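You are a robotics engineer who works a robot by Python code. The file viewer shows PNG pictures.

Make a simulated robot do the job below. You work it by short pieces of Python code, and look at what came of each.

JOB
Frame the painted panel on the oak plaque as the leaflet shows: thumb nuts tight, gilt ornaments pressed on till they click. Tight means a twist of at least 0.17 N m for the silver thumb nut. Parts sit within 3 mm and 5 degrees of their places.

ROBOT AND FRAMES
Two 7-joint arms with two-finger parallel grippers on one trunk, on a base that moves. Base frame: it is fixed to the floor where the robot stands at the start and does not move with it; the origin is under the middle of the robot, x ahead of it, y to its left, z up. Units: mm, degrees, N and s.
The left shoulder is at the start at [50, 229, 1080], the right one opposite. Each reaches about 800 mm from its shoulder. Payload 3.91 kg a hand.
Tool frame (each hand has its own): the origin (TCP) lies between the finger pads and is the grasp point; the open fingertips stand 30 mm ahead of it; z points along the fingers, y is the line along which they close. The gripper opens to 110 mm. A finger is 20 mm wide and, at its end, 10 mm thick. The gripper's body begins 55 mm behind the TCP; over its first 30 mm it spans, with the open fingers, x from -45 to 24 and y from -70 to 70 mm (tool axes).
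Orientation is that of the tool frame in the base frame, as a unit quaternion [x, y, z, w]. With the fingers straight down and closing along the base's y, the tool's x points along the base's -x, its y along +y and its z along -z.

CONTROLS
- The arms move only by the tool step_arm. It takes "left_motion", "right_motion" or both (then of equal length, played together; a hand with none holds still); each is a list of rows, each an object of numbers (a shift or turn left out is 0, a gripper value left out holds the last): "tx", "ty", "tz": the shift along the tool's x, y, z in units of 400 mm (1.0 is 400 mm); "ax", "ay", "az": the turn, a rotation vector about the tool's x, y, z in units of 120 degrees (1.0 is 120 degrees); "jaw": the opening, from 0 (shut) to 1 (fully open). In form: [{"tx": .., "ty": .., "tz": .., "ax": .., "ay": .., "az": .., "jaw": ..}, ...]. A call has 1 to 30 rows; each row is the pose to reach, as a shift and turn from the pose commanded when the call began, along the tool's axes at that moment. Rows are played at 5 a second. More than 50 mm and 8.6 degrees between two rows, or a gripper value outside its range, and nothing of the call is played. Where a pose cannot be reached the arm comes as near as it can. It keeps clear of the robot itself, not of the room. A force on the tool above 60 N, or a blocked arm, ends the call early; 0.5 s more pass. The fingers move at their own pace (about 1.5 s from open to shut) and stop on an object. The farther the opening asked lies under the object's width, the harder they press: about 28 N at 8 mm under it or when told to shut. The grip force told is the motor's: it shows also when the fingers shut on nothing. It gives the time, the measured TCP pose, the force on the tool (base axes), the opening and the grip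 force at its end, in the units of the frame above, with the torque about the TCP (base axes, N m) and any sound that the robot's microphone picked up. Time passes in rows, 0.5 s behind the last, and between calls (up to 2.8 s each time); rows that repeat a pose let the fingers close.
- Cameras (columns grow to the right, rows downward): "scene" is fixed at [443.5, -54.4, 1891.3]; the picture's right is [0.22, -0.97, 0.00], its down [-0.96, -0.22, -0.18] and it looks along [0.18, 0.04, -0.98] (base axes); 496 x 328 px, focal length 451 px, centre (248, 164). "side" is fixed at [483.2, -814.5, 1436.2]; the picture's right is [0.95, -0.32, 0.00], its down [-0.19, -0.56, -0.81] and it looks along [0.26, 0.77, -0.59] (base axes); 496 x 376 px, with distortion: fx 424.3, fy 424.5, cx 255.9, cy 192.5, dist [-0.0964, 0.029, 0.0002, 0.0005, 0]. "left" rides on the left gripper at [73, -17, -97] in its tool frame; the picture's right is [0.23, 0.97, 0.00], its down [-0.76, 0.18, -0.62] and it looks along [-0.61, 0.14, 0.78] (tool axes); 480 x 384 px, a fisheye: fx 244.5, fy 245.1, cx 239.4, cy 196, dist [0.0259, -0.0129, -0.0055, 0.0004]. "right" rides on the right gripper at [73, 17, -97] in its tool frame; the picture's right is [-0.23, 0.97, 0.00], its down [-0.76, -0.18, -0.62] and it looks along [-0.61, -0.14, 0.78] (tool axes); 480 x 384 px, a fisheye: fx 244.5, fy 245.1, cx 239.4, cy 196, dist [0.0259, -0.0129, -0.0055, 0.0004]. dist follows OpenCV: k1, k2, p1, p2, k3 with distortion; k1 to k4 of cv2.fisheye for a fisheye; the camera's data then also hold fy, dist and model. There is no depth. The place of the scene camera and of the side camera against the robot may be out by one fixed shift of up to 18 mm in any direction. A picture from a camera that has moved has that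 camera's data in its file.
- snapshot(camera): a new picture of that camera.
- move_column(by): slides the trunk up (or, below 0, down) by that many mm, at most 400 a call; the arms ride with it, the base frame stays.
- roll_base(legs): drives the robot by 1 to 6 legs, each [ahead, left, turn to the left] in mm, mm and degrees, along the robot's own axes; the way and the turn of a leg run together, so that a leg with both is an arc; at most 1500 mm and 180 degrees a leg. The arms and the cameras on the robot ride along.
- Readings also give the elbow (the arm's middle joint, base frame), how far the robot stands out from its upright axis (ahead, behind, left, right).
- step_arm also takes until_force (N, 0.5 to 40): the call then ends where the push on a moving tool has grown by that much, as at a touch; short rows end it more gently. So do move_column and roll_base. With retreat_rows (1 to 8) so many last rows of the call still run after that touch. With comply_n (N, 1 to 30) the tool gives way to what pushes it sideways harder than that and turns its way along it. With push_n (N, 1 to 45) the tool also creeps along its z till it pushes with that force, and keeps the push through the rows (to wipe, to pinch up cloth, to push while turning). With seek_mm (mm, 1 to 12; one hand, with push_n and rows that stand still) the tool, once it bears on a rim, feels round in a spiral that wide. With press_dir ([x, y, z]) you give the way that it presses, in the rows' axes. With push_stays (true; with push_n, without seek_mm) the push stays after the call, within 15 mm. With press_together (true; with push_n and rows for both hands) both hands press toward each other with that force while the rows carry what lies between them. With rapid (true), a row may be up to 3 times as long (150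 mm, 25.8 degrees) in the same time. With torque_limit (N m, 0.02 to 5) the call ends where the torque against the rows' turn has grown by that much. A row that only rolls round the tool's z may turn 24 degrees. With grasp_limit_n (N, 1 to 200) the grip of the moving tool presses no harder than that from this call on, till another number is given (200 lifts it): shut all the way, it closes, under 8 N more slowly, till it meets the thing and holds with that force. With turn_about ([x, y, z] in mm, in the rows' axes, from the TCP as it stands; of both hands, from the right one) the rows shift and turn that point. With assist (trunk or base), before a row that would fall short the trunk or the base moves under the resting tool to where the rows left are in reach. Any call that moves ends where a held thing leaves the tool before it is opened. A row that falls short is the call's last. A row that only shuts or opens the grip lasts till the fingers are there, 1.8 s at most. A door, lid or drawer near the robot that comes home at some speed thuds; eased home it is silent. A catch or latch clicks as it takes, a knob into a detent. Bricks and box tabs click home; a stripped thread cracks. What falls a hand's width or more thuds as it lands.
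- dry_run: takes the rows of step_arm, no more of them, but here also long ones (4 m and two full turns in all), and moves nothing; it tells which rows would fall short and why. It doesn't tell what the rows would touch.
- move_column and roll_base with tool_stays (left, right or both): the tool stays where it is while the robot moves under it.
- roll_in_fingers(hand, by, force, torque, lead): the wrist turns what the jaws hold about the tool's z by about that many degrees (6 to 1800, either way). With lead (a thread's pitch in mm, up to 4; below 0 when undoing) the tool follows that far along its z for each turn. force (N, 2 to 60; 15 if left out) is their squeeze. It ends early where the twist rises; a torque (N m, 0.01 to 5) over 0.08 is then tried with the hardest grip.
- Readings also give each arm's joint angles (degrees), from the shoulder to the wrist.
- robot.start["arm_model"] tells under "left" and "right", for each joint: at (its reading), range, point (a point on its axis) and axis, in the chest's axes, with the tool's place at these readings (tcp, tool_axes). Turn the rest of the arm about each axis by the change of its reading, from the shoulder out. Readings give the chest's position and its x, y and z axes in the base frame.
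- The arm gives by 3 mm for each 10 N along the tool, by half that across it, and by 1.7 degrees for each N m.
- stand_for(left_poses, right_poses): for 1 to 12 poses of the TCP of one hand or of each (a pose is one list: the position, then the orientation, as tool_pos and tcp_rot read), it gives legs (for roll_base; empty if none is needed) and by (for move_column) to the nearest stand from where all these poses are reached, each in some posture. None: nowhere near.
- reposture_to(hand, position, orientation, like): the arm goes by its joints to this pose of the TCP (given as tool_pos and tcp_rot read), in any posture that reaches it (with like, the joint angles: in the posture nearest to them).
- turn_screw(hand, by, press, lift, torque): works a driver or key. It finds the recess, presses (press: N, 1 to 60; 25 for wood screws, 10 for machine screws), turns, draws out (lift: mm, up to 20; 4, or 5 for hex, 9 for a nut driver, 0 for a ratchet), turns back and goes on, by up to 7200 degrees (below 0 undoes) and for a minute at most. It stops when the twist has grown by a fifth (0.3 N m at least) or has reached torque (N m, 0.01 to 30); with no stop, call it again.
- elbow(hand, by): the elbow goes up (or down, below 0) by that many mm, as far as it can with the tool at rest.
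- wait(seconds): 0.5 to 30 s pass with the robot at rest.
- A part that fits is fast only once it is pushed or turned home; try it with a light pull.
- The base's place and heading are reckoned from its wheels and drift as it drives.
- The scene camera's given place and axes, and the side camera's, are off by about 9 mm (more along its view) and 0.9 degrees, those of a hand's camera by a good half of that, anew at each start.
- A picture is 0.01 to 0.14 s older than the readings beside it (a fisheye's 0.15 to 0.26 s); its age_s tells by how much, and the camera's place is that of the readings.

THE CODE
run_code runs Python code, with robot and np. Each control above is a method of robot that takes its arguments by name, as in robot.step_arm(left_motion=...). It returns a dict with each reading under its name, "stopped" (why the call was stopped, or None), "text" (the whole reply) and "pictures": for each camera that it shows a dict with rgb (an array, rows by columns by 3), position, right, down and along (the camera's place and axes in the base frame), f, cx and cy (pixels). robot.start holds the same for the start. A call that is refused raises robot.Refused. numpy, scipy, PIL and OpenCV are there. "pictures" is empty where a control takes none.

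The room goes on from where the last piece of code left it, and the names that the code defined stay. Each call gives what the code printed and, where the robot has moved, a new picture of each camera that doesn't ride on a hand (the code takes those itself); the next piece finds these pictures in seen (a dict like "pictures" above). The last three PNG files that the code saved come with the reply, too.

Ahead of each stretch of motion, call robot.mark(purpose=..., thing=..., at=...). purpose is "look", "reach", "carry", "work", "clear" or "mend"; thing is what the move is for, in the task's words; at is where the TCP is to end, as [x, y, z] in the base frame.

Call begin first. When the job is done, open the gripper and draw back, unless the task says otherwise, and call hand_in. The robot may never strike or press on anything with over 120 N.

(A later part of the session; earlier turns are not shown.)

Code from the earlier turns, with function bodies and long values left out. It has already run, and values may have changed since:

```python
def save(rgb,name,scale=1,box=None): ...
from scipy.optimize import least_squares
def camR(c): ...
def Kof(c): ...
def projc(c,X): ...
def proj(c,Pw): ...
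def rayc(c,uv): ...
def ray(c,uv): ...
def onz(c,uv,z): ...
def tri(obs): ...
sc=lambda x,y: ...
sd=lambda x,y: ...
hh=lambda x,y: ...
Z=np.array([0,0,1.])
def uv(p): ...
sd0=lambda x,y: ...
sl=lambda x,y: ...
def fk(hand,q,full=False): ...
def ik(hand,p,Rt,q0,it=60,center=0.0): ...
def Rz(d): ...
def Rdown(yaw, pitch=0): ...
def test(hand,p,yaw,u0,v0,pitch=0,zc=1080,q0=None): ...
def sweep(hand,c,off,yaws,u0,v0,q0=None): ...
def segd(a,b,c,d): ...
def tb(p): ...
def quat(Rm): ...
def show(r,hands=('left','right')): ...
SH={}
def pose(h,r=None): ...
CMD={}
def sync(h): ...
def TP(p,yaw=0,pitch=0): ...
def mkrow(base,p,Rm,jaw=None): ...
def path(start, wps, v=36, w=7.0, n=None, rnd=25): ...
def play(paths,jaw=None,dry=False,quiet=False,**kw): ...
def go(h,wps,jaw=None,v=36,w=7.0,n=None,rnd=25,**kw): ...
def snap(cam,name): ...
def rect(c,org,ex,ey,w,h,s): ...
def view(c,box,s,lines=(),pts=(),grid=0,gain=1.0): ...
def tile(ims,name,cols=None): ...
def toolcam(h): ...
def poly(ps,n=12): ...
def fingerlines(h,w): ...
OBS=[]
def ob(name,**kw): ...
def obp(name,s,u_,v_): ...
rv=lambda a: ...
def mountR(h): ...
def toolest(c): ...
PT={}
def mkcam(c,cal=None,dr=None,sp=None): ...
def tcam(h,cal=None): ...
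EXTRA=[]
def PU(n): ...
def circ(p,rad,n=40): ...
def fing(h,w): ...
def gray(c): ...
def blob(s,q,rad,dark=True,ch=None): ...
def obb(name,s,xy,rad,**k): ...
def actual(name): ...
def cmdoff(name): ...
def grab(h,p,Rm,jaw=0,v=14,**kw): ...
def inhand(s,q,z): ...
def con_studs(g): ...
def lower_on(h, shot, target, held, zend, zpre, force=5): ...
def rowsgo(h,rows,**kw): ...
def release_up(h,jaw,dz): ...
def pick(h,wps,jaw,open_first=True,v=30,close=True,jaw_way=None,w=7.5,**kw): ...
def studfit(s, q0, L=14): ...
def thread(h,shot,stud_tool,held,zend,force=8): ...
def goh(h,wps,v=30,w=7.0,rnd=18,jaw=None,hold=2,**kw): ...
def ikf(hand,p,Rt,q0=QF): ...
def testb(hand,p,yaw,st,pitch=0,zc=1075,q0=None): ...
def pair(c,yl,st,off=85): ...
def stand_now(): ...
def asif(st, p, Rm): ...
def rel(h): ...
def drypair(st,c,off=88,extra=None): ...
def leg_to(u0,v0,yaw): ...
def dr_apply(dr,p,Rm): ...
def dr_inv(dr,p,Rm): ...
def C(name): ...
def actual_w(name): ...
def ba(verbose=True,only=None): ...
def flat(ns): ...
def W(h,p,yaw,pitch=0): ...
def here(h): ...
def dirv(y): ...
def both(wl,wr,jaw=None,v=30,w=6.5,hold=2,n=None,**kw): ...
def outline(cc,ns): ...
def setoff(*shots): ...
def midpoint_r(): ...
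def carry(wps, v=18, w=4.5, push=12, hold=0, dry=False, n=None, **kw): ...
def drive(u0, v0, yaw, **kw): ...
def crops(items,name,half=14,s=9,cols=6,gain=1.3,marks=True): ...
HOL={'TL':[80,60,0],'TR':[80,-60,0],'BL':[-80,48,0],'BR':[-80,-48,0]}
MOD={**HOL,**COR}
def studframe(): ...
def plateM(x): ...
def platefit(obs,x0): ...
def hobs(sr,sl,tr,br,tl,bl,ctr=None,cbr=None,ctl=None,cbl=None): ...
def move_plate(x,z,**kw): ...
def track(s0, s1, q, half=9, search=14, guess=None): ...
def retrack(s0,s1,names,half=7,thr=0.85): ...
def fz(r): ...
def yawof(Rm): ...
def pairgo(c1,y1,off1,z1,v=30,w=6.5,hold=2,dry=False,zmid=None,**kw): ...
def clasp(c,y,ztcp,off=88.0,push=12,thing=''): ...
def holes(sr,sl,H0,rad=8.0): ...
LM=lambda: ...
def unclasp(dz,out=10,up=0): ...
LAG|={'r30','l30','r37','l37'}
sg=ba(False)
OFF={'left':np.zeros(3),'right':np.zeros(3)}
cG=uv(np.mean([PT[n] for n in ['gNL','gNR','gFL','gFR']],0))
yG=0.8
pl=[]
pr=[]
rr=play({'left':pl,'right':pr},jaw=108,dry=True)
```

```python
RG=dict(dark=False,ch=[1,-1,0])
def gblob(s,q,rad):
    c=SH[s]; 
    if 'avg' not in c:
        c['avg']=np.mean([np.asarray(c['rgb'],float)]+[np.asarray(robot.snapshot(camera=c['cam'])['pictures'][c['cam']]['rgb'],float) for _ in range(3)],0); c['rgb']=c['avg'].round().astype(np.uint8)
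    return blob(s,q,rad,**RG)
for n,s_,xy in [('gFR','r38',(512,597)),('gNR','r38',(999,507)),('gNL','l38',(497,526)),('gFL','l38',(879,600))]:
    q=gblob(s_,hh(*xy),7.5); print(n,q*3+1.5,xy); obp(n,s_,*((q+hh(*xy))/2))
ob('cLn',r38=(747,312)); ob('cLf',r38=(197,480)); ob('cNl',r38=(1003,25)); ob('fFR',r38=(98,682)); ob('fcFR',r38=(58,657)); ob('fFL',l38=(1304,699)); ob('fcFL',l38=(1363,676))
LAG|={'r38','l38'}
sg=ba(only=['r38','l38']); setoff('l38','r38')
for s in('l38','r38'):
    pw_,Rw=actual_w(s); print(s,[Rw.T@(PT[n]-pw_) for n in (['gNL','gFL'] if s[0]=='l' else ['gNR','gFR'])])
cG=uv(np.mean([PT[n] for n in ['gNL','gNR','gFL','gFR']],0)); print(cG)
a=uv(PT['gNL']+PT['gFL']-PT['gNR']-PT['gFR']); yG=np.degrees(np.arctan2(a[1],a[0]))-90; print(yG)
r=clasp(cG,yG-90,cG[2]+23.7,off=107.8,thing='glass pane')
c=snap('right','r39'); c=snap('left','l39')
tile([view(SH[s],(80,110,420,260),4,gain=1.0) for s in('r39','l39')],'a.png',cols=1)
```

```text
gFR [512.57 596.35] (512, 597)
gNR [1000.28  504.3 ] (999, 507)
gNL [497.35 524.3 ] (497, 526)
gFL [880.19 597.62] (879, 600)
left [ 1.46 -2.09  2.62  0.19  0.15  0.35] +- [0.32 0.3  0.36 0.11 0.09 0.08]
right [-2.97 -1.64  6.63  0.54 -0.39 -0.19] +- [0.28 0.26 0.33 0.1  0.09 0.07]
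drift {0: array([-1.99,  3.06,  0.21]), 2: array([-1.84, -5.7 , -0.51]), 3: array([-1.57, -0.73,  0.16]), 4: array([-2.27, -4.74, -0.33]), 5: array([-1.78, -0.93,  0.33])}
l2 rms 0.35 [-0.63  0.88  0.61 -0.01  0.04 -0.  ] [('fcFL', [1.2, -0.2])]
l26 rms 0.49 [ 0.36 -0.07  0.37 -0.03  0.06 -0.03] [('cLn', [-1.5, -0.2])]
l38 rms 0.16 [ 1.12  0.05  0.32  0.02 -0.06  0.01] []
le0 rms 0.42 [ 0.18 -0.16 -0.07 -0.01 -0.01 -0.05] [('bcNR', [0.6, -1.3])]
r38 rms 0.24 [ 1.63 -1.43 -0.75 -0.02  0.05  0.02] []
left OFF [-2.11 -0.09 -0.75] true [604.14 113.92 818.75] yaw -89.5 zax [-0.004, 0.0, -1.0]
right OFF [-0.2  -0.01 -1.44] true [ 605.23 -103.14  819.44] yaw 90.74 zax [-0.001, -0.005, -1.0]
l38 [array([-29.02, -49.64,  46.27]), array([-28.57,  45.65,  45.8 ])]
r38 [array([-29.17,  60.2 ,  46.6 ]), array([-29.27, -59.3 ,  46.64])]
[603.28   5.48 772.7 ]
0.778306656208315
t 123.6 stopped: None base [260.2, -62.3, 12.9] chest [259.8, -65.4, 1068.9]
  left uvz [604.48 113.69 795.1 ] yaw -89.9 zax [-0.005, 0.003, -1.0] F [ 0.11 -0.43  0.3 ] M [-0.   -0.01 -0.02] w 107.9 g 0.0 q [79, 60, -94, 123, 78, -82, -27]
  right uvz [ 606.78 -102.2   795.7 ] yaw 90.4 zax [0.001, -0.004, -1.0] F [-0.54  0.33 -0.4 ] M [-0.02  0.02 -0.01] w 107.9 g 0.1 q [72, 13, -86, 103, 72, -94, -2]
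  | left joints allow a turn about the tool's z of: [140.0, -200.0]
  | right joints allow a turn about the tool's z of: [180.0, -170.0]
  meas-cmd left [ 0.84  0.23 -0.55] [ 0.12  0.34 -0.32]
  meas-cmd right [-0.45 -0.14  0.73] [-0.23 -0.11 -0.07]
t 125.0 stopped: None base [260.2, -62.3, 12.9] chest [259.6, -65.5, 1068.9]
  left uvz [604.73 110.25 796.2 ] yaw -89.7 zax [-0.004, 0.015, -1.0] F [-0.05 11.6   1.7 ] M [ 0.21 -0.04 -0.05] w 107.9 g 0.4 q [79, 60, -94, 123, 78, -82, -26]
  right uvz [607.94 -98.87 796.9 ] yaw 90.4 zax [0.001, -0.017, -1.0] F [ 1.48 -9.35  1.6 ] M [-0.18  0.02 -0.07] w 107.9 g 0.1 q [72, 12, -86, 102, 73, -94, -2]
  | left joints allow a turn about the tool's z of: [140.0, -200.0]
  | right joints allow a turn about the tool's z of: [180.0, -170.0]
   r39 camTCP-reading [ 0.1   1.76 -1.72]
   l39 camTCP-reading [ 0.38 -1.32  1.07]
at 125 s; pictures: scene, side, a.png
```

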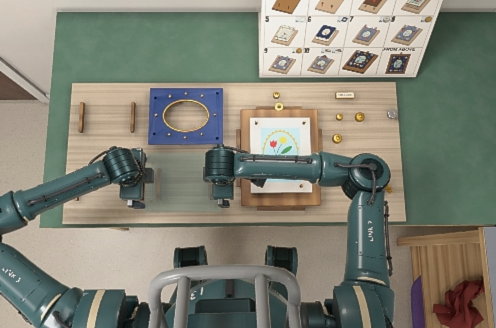

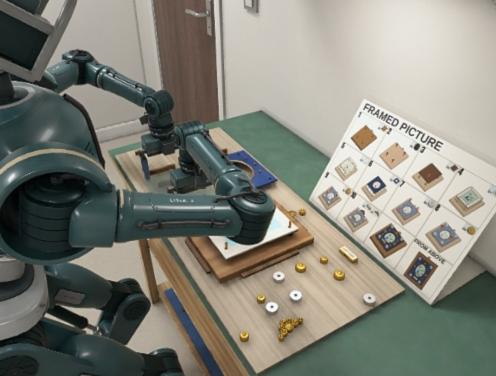

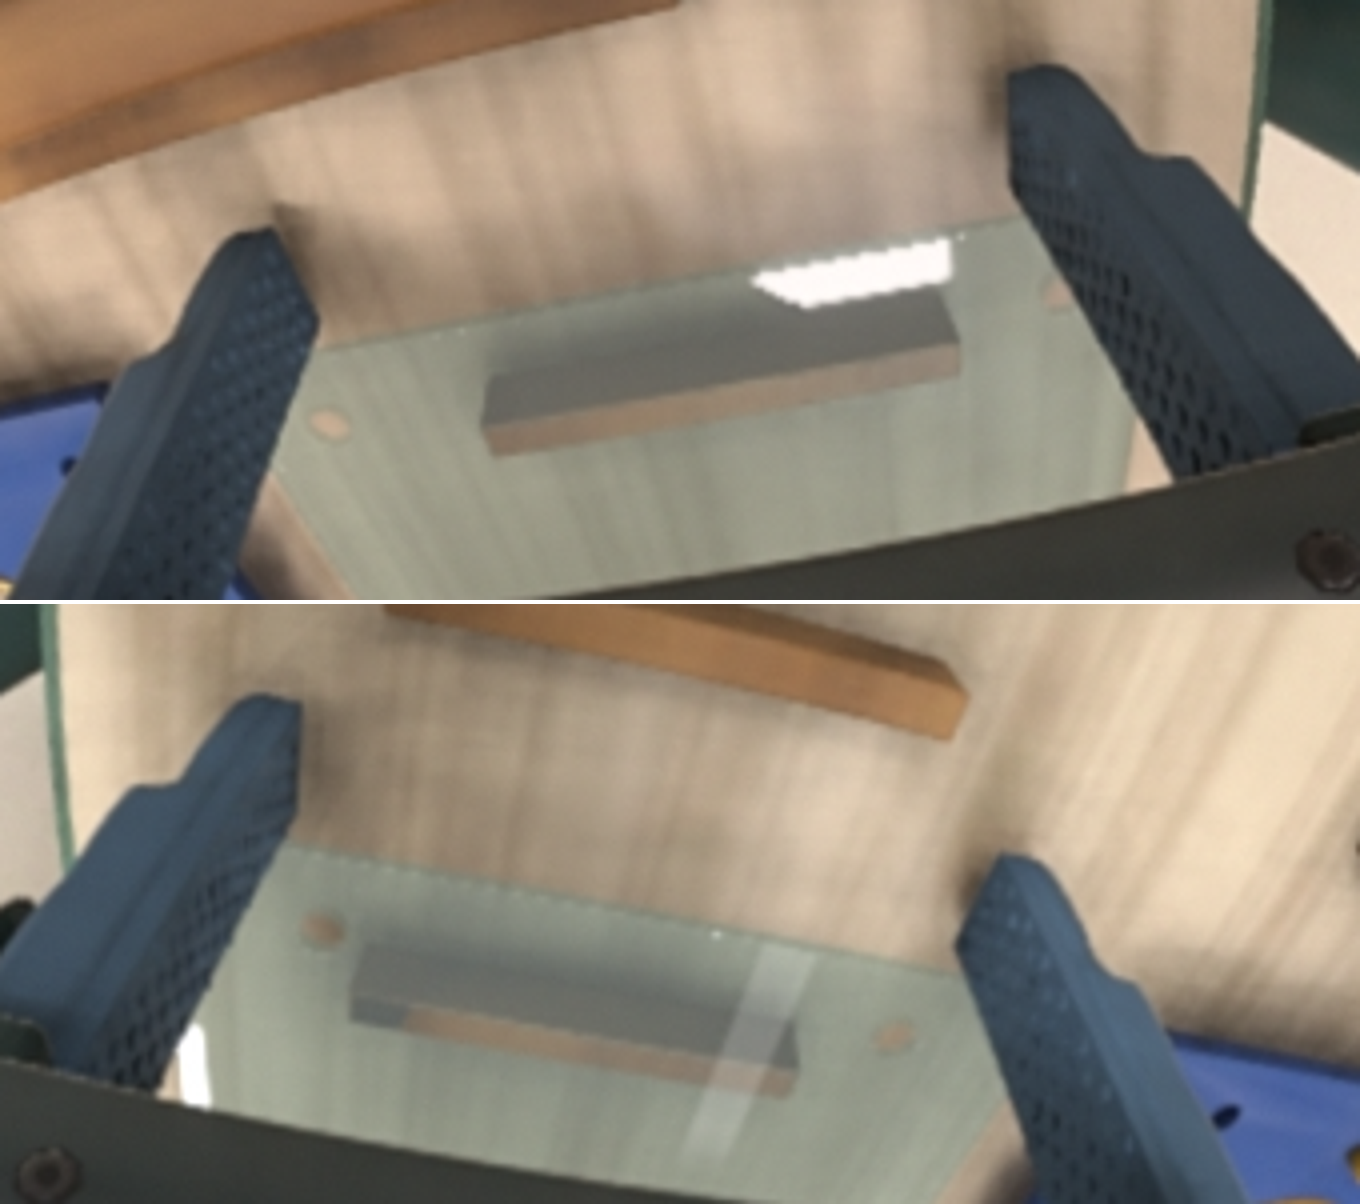

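```python
HG=[gblob('r39',(162.3,215.5),7.5),gblob('l39',(160.2,191.0),7.5),gblob('l39',(303,217.7),7.5)]; print(HG)
robot.mark(purpose='carry',thing='glass pane onto the studs',at=tb([774,-235,829]).tolist())
r=carry([([0,0,62],0)],v=14,hold=0)
c=snap('right','r40'); c=snap('left','l40')
H2=[gblob('r40',HG[0],7.5),gblob('l40',HG[1],7.5),gblob('l40',HG[2],7.5)]; print(H2)
tile([view(SH[s],(80,110,420,260),4,gain=1.0) for s in('r40','l40')],'a.png',cols=1)
```

```text
[array([161.96, 215.67]), array([160.16, 190.91]), array([303.06, 217.62])]
t 126.8 stopped: None base [260.2, -62.3, 12.9] chest [259.8, -65.5, 1068.9]
  left uvz [605.8  110.42 858.2 ] yaw -89.8 zax [-0.004, 0.015, -1.0] F [ 0.21 11.84 -0.6 ] M [ 0.23 -0.05 -0.05] w 107.9 g 0.1 q [85, 60, -89, 125, 86, -90, -26]
  right uvz [608.07 -98.29 857.9 ] yaw 90.2 zax [0.001, -0.017, -1.0] F [  0.38 -11.98  -1.5 ] M [-0.24 -0.01  0.04] w 107.9 g 0.0 q [77, 12, -81, 104, 79, -100, 0]
  | left joints allow a turn about the tool's z of: [140.0, -190.0]
  | right joints allow a turn about the tool's z of: [170.0, -170.0]
7 rows; mid [606.93   6.07 858.05] moved-asked [ 0.6   0.38 -0.5 ] sep 208.7
   r40 camTCP-reading [ 0.3  -0.13 -0.42]
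   l40 camTCP-reading [ 0.89 -1.89 -0.43]
[array([164.23, 215.62]), array([160.24, 190.86]), array([302.99, 217.63])]
at 127 s; pictures: scene, side, a.png
```

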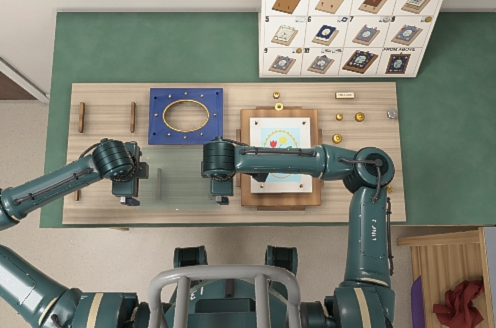

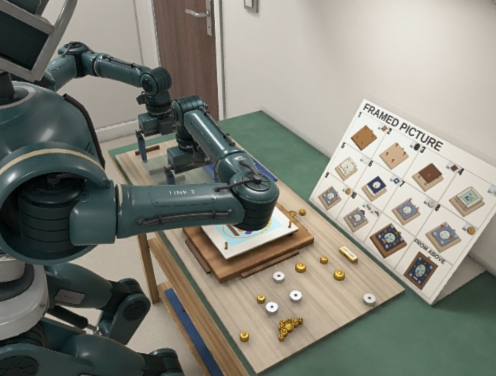

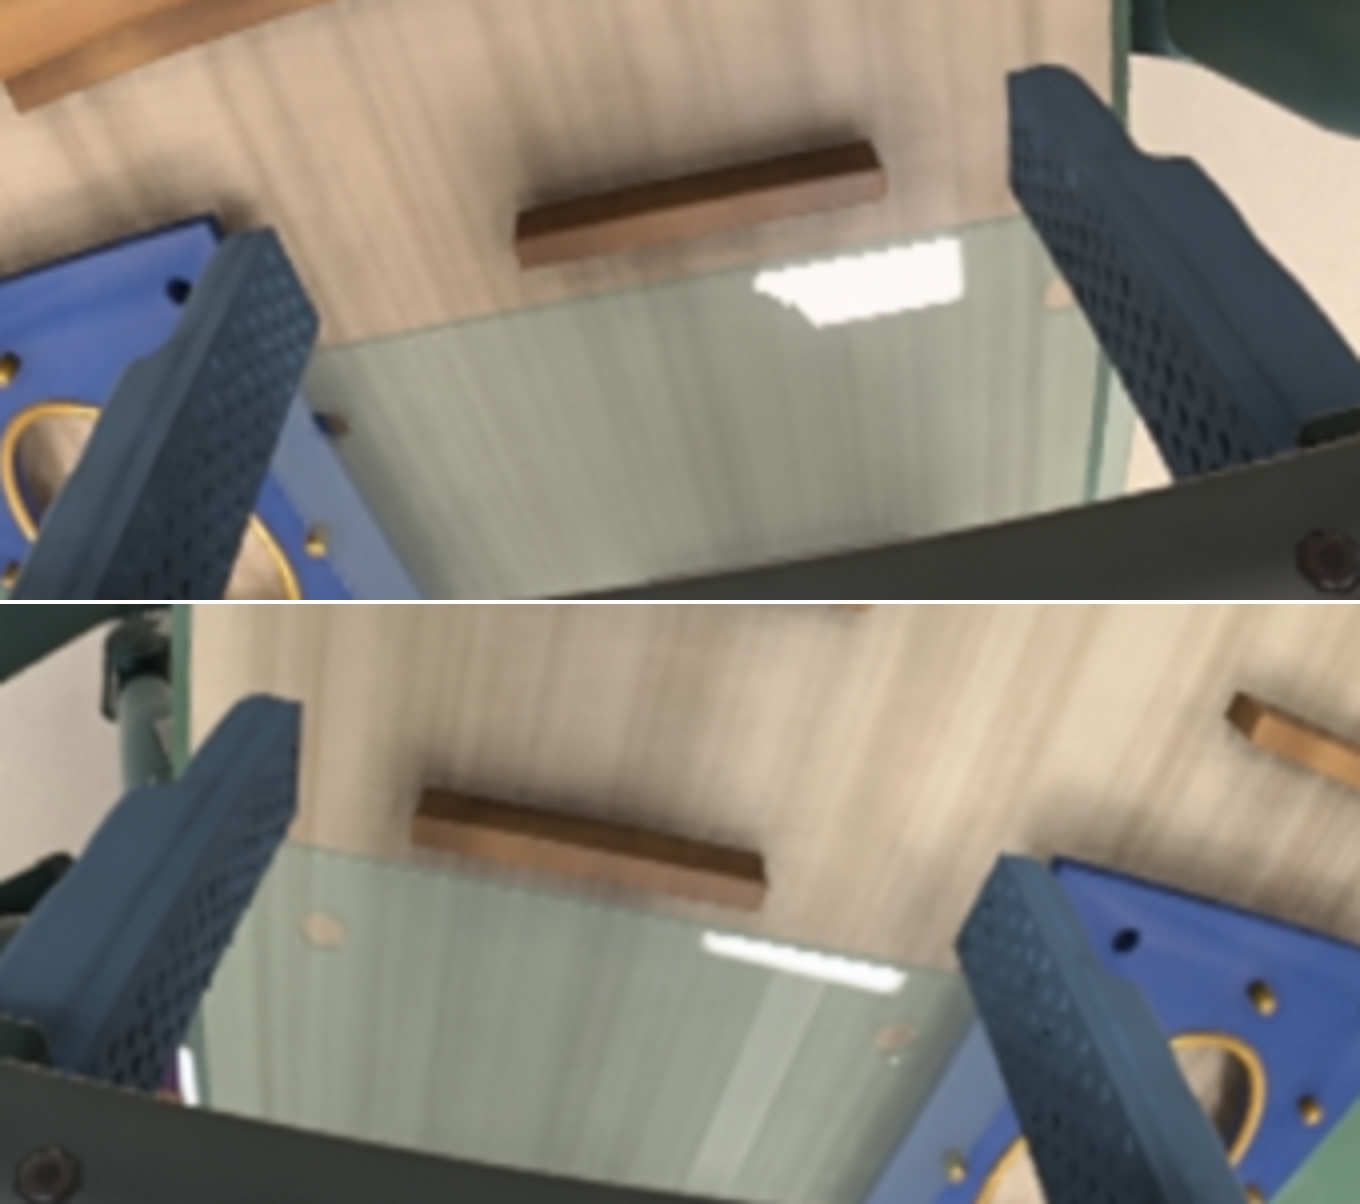

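```python
x=platefit([('r40','TL',HG[0]),('r40','TR',np.array([345.5,182.5])),('l40','BR',HG[1]),('l40','BL',HG[2])],[603,5,834,-89,0,0])
d,y=move_plate(x,814.9+2+6)
wp=[(d*[.45,.45,0]+[0,0,8],y*.45),(d*[.95,.95,0]+[0,0,2],y*.95),(d,y)]
carry(wp,dry=True,v=16,w=4.6,n=28)
r=carry(wp,v=16,w=4.6,n=28,hold=2)
c=snap('right','r41'); cc=C('r41')
view(cc,(0,0,480,300),3,[],proj(cc,LM()),gain=1.0).save('a.png')
c=snap('left','l41'); cc=C('l41')
view(cc,(0,0,480,300),3,[],proj(cc,LM()),gain=1.0).save('b.png')
```

```text
plate [603.37   5.38 834.7  -89.52  -0.2    0.48] +- [0.15 0.26 0.19 0.1  0.21 0.21]
 res [('TL', [-0.9, -0.3]), ('TR', [0.6, -0.3]), ('BR', [-0.8, -0.4]), ('BL', [1.1, -0.2])]
shift [  66.21 -241.25  -11.8 ] turn 90.28478585538144
28 every row is in reach
t 133.2 stopped: None base [260.2, -62.3, 12.9] chest [259.8, -65.5, 1068.9]
  left uvz [ 622.51 -241.16  846.4 ] yaw 0.7 zax [-0.005, 0.007, -1.0] F [ 1.36  0.1  -0.4 ] M [-0.02  0.02 -0.04] w 107.4 g 0.2 q [82, -6, -87, 82, 81, -93, 88]
  right uvz [ 723.6  -227.45  846.3 ] yaw -179.4 zax [-0.002, -0.002, -1.0] F [ 0.25 -0.26 -0.4 ] M [-0.01 -0.01 -0.01] w 107.9 g 0.2 q [79, 29, -81, 92, 80, -94, -119]
  | left joints allow a turn about the tool's z of: [160.0, -80.0]
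  | right joints allow a turn about the tool's z of: [140.0, -50.0]
30 rows; mid [ 673.06 -234.3   846.35] moved-asked [1.32 1.26 0.1 ] sep 102.0
   r41 camTCP-reading [ 1.29  2.17 -0.97]
   l41 camTCP-reading [ 2.71 -0.29  0.73]
at 133 s; pictures: scene, side, a.png, b.png
```

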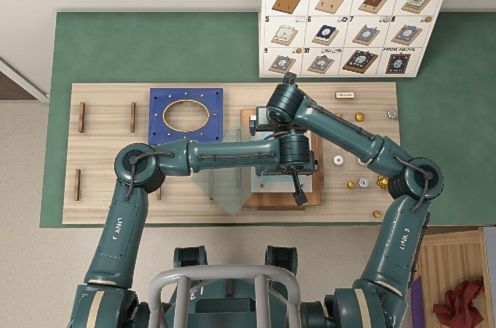

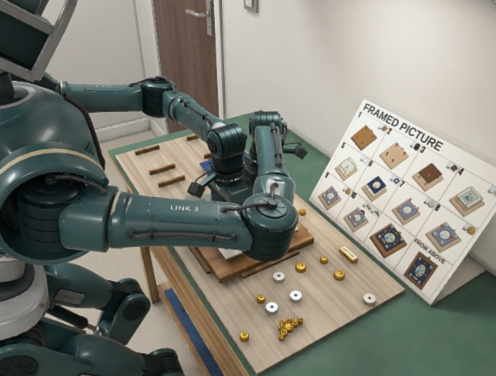

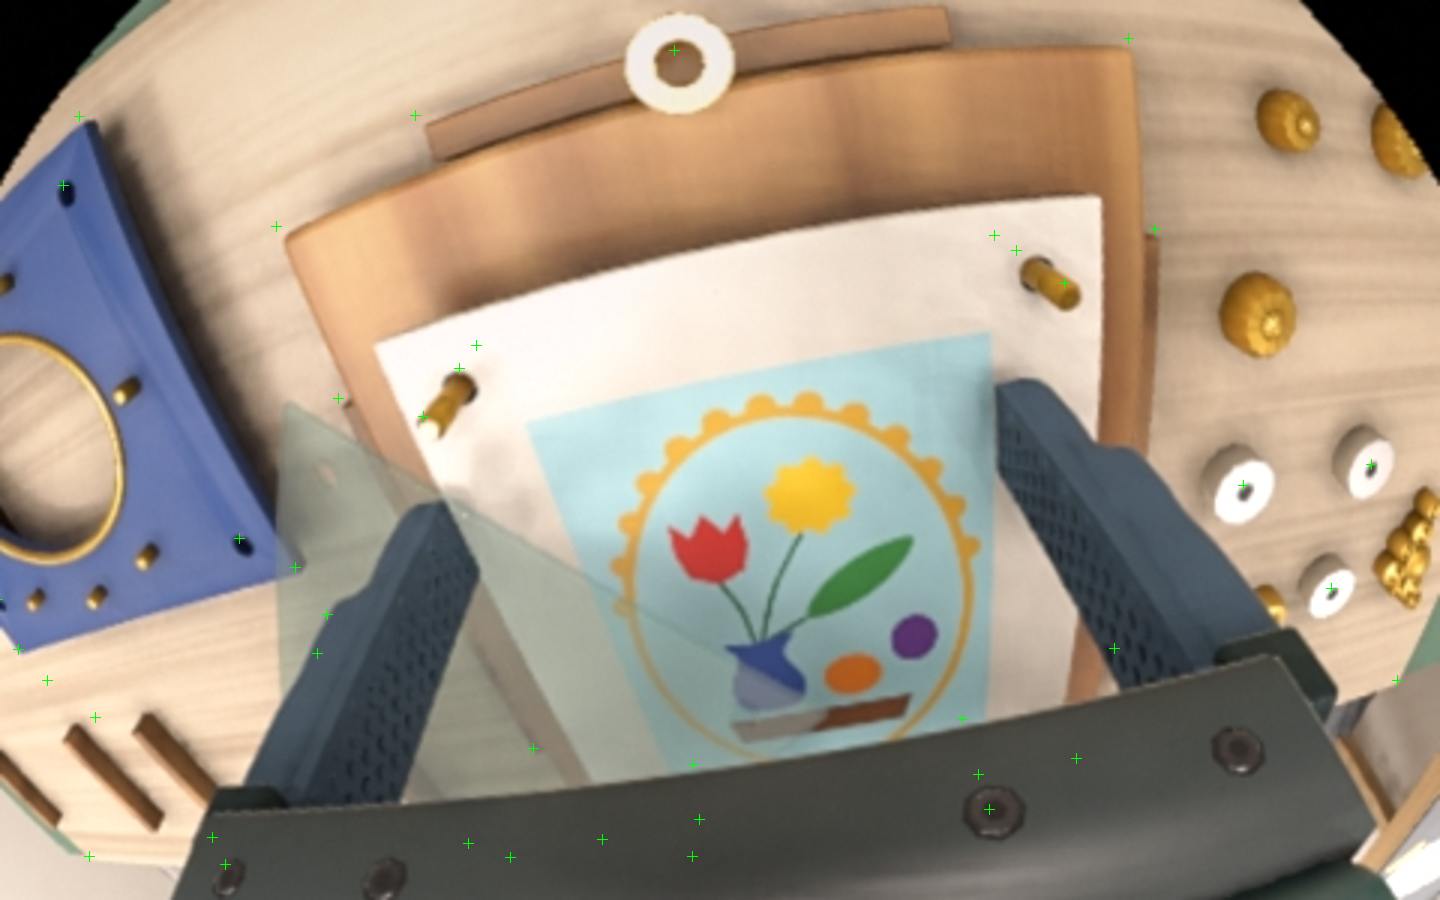

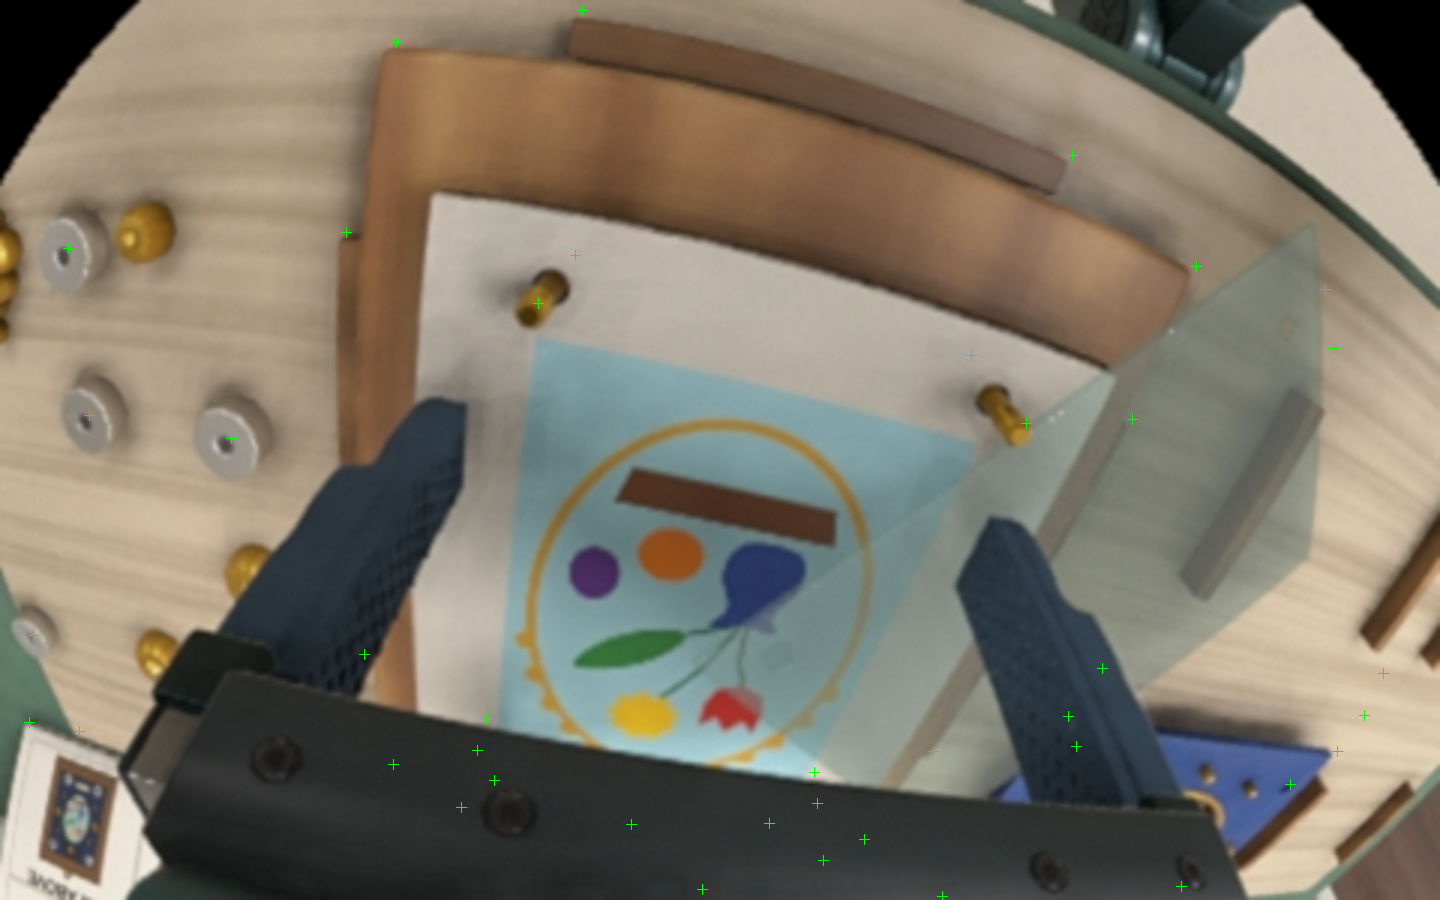

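```python
print(r['text'])
for cam,nm in(('scene','sc41'),('side','si41')):
    c=snap(cam,nm); c['rgb']=np.mean([np.asarray(robot.snapshot(camera=cam)['pictures'][cam]['rgb'],float) for _ in range(4)],0).round().astype(np.uint8)
for nm in('r41','l41'):
    c=SH[nm]; c['rgb']=np.mean([np.asarray(robot.snapshot(camera=c['cam'])['pictures'][c['cam']]['rgb'],float) for _ in range(5)],0).round().astype(np.uint8); c['avg']=1
view(SH['sc41'],(140,80,330,230),7,grid=10).save('a.png')
view(SH['l41'],(220,50,480,280),5.5,grid=10,gain=1.2).save('b.png')
view(SH['r41'],(60,110,300,280),6,grid=10).save('c.png')
```

```text
time_s: 133.2
left_tool_pos: [660.3, -98.4, 846.4]
left_tcp_rot: [-0.117, 0.993, 0.003, -0.003]
left_force: [1.3, 0.4, -0.4]
left_mean force: [0.35, 0.21, -0.07]
left_moment: [-0.02, 0.02, -0.04]
left_gripper_width: 107.4
left_finger_force: 0.2
left_joint angles: [81.5, -5.8, -86.9, 82.2, 81.4, -93.0, 88.3]
left_elbow: [563.9, 185.4, 1024.2]
right_tool_pos: [755.9, -62.8, 846.3]
right_tcp_rot: [0.993, 0.116, -0.001, 0.001]
right_force: [0.3, -0.2, -0.4]
right_mean force: [-0.38, 0.09, -0.18]
right_moment: [-0.01, -0.01, -0.01]
right_gripper_width: 107.9
right_finger_force: 0.2
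right_joint angles: [79.1, 28.8, -80.9, 91.7, 80.5, -94.1, -118.7]
right_elbow: [656.9, -347.3, 1018.7]
left joints allow a turn about the tool's z of: [160.0, -80.0]
right joints allow a turn about the tool's z of: [140.0, -50.0]
trunk travel left (down, up): [-290.0, 213.0]
robot x, y, heading: [260.2, -62.3, 12.9]
stands out: [586.0, 295.0, 295.0, 426.0]
chest position: [259.8, -65.5, 1068.9]
chest axes: [[0.9751, 0.2216, 0.0], [-0.2216, 0.9751, 0.0], [0.0, 0.0, 1.0]]
at 133 s; pictures: a.png, b.png, c.png
```

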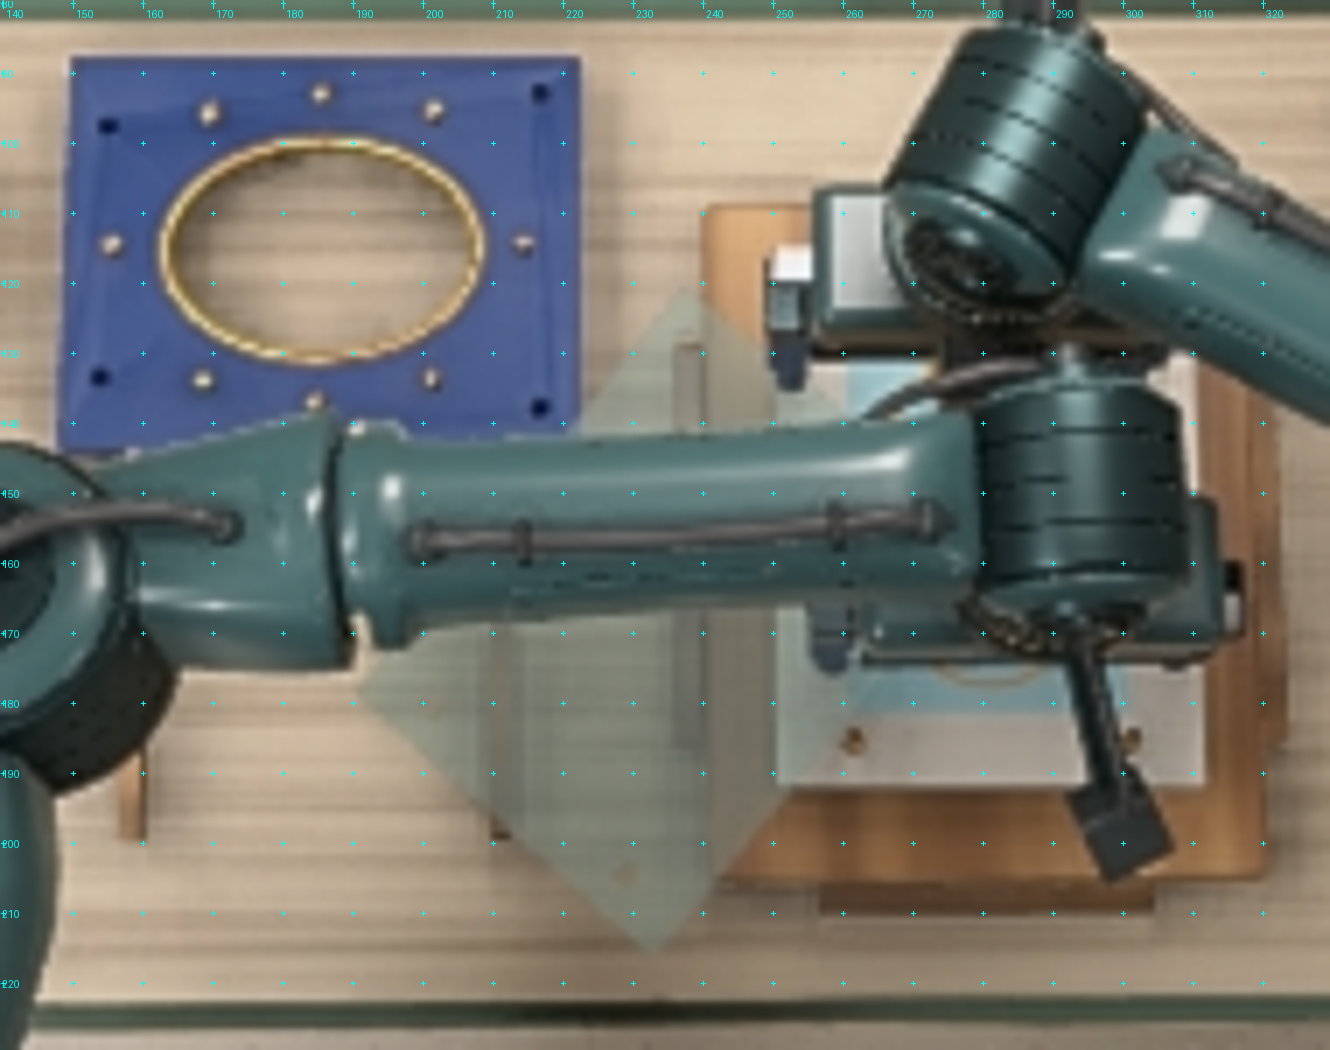

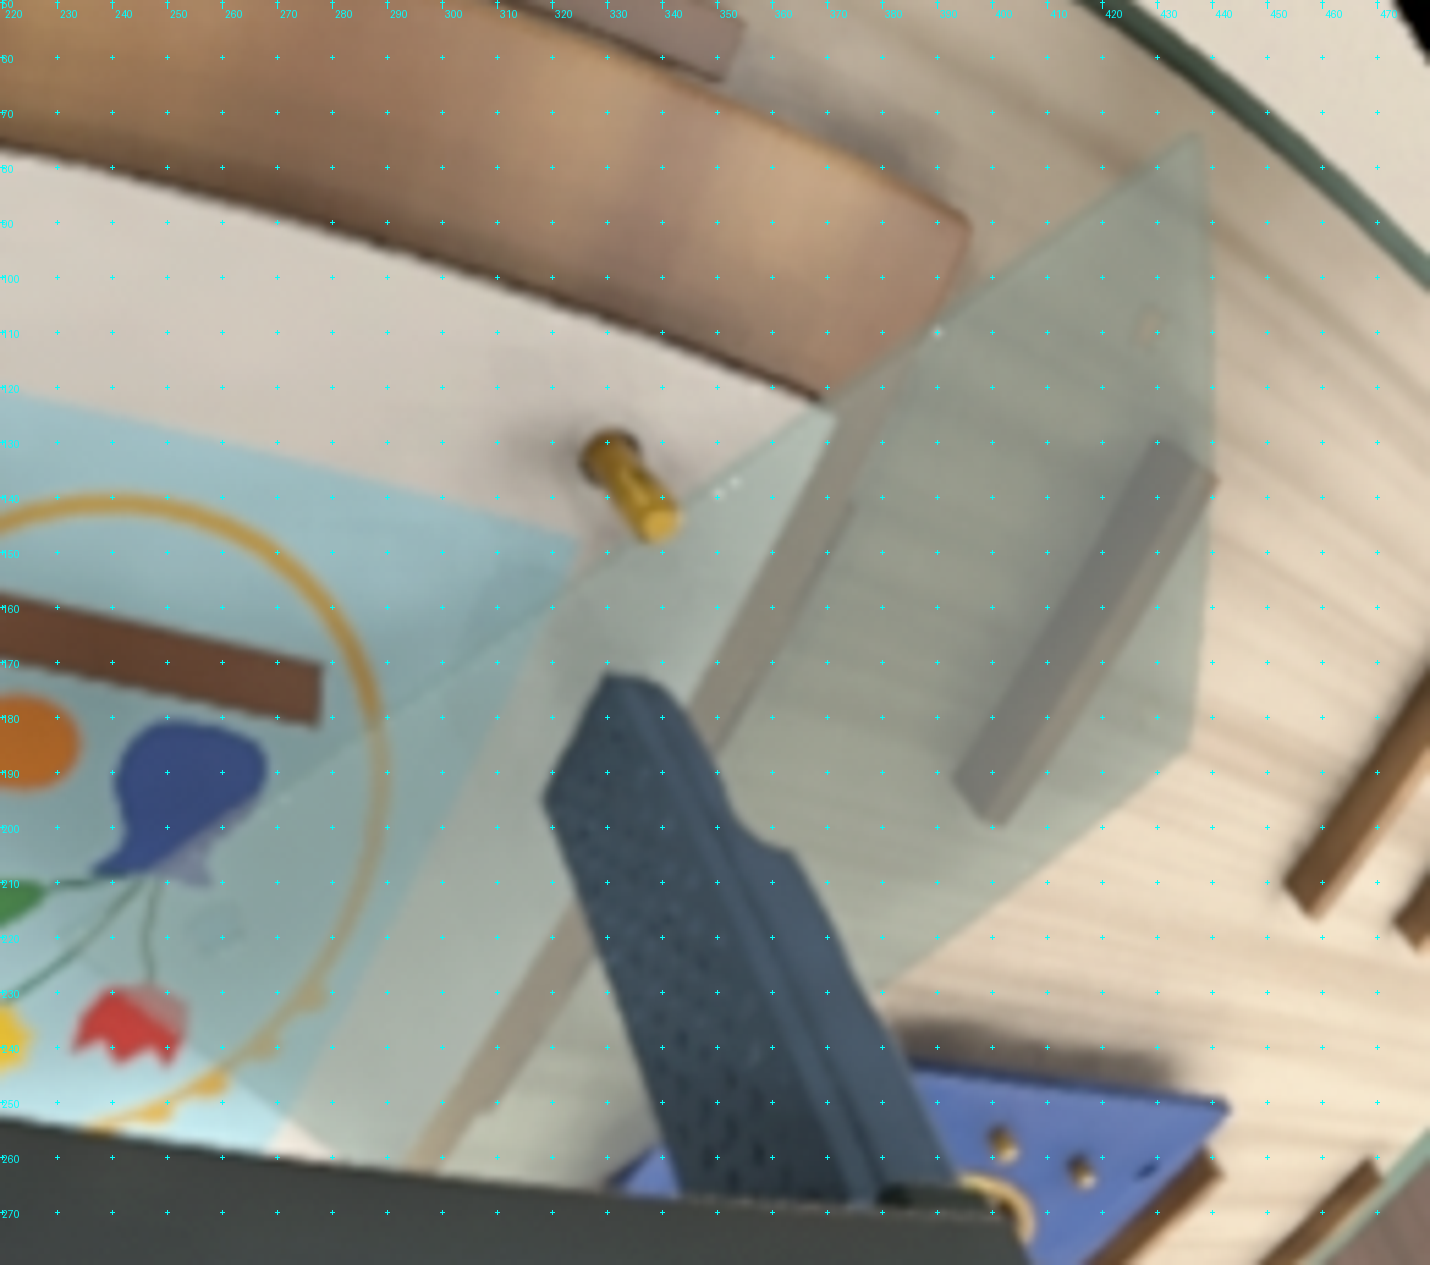

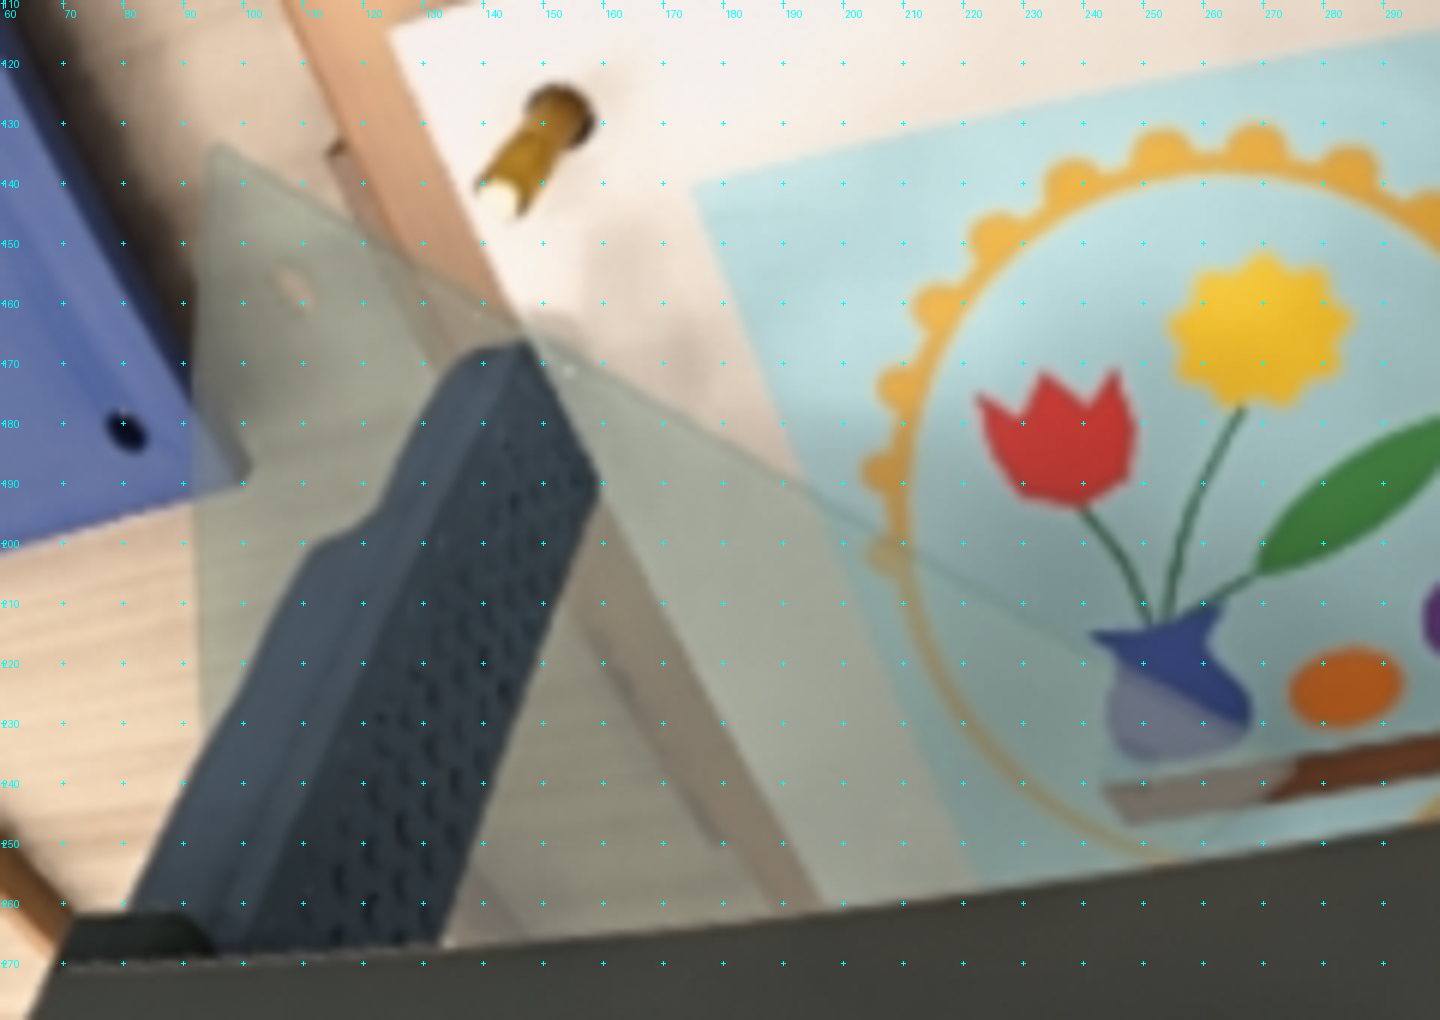

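```python
obp('sFLt','r41',142.7,142.5); ob('sFRt',r41=(1067,297)); ob('ring',r41=(679,63)); ob('cFl',r41=(424,127)); ob('cFr',r41=(946,9)); obp('fNR','r41',80.6,181.3); ob('fFR',r41=(66,193)); ob('nB',r41=(1245,493)); ob('nC',r41=(1371,469)); ob('nD',r41=(1332,592))
obp('sNLt','l41',339.2,144.8); ob('sNRt',l41=(530,315)); ob('cNr',l41=(574,21)); ob('cNl',l41=(1067,160)); ob('nB',l41=(226,445)); ob('nC',l41=(86,422)); ob('nD',l41=(63,256))
LAG|={'r41','l41'}
sg=ba(only=['r41','l41'])
def platefit6(obs,x0,tilt=30):
    cams={s_:C(s_) for s_,_,_ in obs}
    def res(x):
        o=[(proj(cams[s_],tb(x[:3]+plateM(x)@np.array(MOD[k],float)))[0]-np.array(q))/(0.6 if k in HOL else 0.9) for s_,k,q in obs]
        return np.r_[np.concatenate(o),x[4]/tilt,x[5]/tilt]
    sol=least_squares(res,np.array(x0,float)); x=sol.x
    print('plate',x,'+-',np.sqrt(np.diag(np.linalg.inv(sol.jac.T@sol.jac)))); print(' res',[(s_,k,np.round(e*(0.6 if k in HOL else 0.9),1).tolist()) for (s_,k,q),e in zip(obs,sol.fun[:-2].reshape(-1,2))])
    return x
GO=[('r41','cTL',(95,133)),('r41','TL',(108.5,156.7)),('r41','cTR',(276,237)),('l41','TR',(259.3,218.7)),('l41','cBR',(437.3,73)),('l41','BR',(429,109)),('l41','cBL',(435.7,186)),
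('sc41','cTL',(237.3,120.5)),('sc41','TL',(237.8,127.7)),('sc41','cBR',(233.2,215.8)),('sc41','BR',(229,204.3)),('sc41','cBL',(190.5,178.5))]
xg=platefit6(GO,[630,-120,790,-40,-10,-10]); Mg=plateM(xg); print('normal',Mg[:,2],np.degrees(np.arccos(Mg[2,2])))
for k in MOD: print(k,xg[:3]+Mg@np.array(MOD[k],float))
def gz(u_,v_): n=Mg[:,2]; return xg[2]-(n[0]*(u_-xg[0])+n[1]*(v_-xg[1]))/n[2]
print('glass top at panel edge',gz(600,-161.5),gz(700,-160.5),'at bar',gz(600,-55),gz(600,-62),'frame corner',gz(701.4,-90.8))
for s in('l41','r41'):
    pw_,Rw=actual_w(s)
    for sx in(-10,10):
        for sy in(-64,-54,54,64):
            q=uv(pw_+Rw@np.array([sx,sy,30])); loc=Mg.T@(q-xg[:3])
            if abs(loc[0])<104 and abs(loc[1])<85: print(s,q,'in plate axes',loc)
def gl_out(cc,x): return proj(cc,[tb(x[:3]+plateM(x)@p) for p in poly([MOD[k] for k in('cTL','cTR','cBR','cBL','cTL')],20)])
tile([view(C(s),(0,0,480,280),2.6,[gl_out(C(s),xg)]) for s in('r41','l41')],'a.png',cols=1)
```

```text
left [ 1.5  -2.12  2.59  0.2   0.13  0.36] +- [0.32 0.29 0.35 0.1  0.09 0.08]
right [-2.97 -1.71  6.58  0.52 -0.41 -0.2 ] +- [0.27 0.25 0.32 0.09 0.08 0.07]
drift {0: array([-1.86,  2.92,  0.23]), 2: array([-1.8, -5.7, -0.5]), 3: array([-1.6 , -0.76,  0.16]), 4: array([-2.15, -4.75, -0.31]), 5: array([-1.8 , -0.9 ,  0.34])}
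l2 rms 0.35 [-0.6   0.83  0.64 -0.01  0.05 -0.  ] [('fcFL', [1.3, -0.2])]
l26 rms 0.5 [ 0.39 -0.09  0.4  -0.04  0.06 -0.03] [('cLn', [-1.5, -0.1])]
l41 rms 0.25 [-2.29  0.55 -1.2   0.06  0.01  0.08] []
le0 rms 0.42 [ 0.14 -0.13 -0.04 -0.01 -0.01 -0.06] [('bcNR', [0.6, -1.3])]
r41 rms 0.29 [ 2.39  1.01 -0.25 -0.   -0.04 -0.04] []
plate [ 637.14 -124.32  789.89  -40.47  -11.5    -9.79] +- [0.25 0.29 0.4  0.21 0.28 0.25]
 res [('r41', 'cTL', [-0.1, 0.7]), ('r41', 'TL', [-0.0, 0.1]), ('r41', 'cTR', [-1.2, 0.2]), ('l41', 'TR', [-1.1, -0.1]), ('l41', 'cBR', [-0.2, 0.9]), ('l41', 'BR', [0.1, 0.2]), ('l41', 'cBL', [-0.4, -0.9]), ('sc41', 'cTL', [-0.2, 0.1]), ('sc41', 'TL', [-0.0, 0.5]), ('sc41', 'cBR', [-0.5, 0.2]), ('sc41', 'BR', [-0.6, 0.3]), ('sc41', 'cBL', [-0.4, -0.2])]
normal [0.   0.26 0.97] 15.100394231761245
TL [ 736.94 -130.38  791.5 ]
TR [ 659.06 -218.52  815.3 ]
BL [607.42 -38.93 766.86]
BR [ 545.12 -109.44  785.91]
cTL [ 757.   -128.5   790.98]
cTR [ 660.31 -237.94  820.54]
cBL [613.97 -10.69 759.24]
cBR [ 517.27 -120.13  788.81]
glass top at panel edge 799.9396876298108 799.6361549119295 at bar 771.2030185270402 773.0918136793349 frame corner 780.8286798849057
l41 [ 628.55 -186.03  815.87] in plate axes [ 36.52 -56.05   9.  ]
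l41 [ 628.34 -176.03  815.93] in plate axes [ 30.11 -48.86  11.66]
l41 [ 608.56 -186.45  815.97] in plate axes [ 21.59 -69.36   8.98]
l41 [ 608.34 -176.46  816.03] in plate axes [ 15.18 -62.17  11.64]
r41 [ 713.64 -161.8   815.43] in plate axes [86.01 17.05 14.92]
r41 [ 713.81 -171.8   815.46] in plate axes [92.4   9.81 12.34]
r41 [ 733.64 -161.46  815.39] in plate axes [101.    30.29  14.97]
at 133 s; pictures: a.png
```

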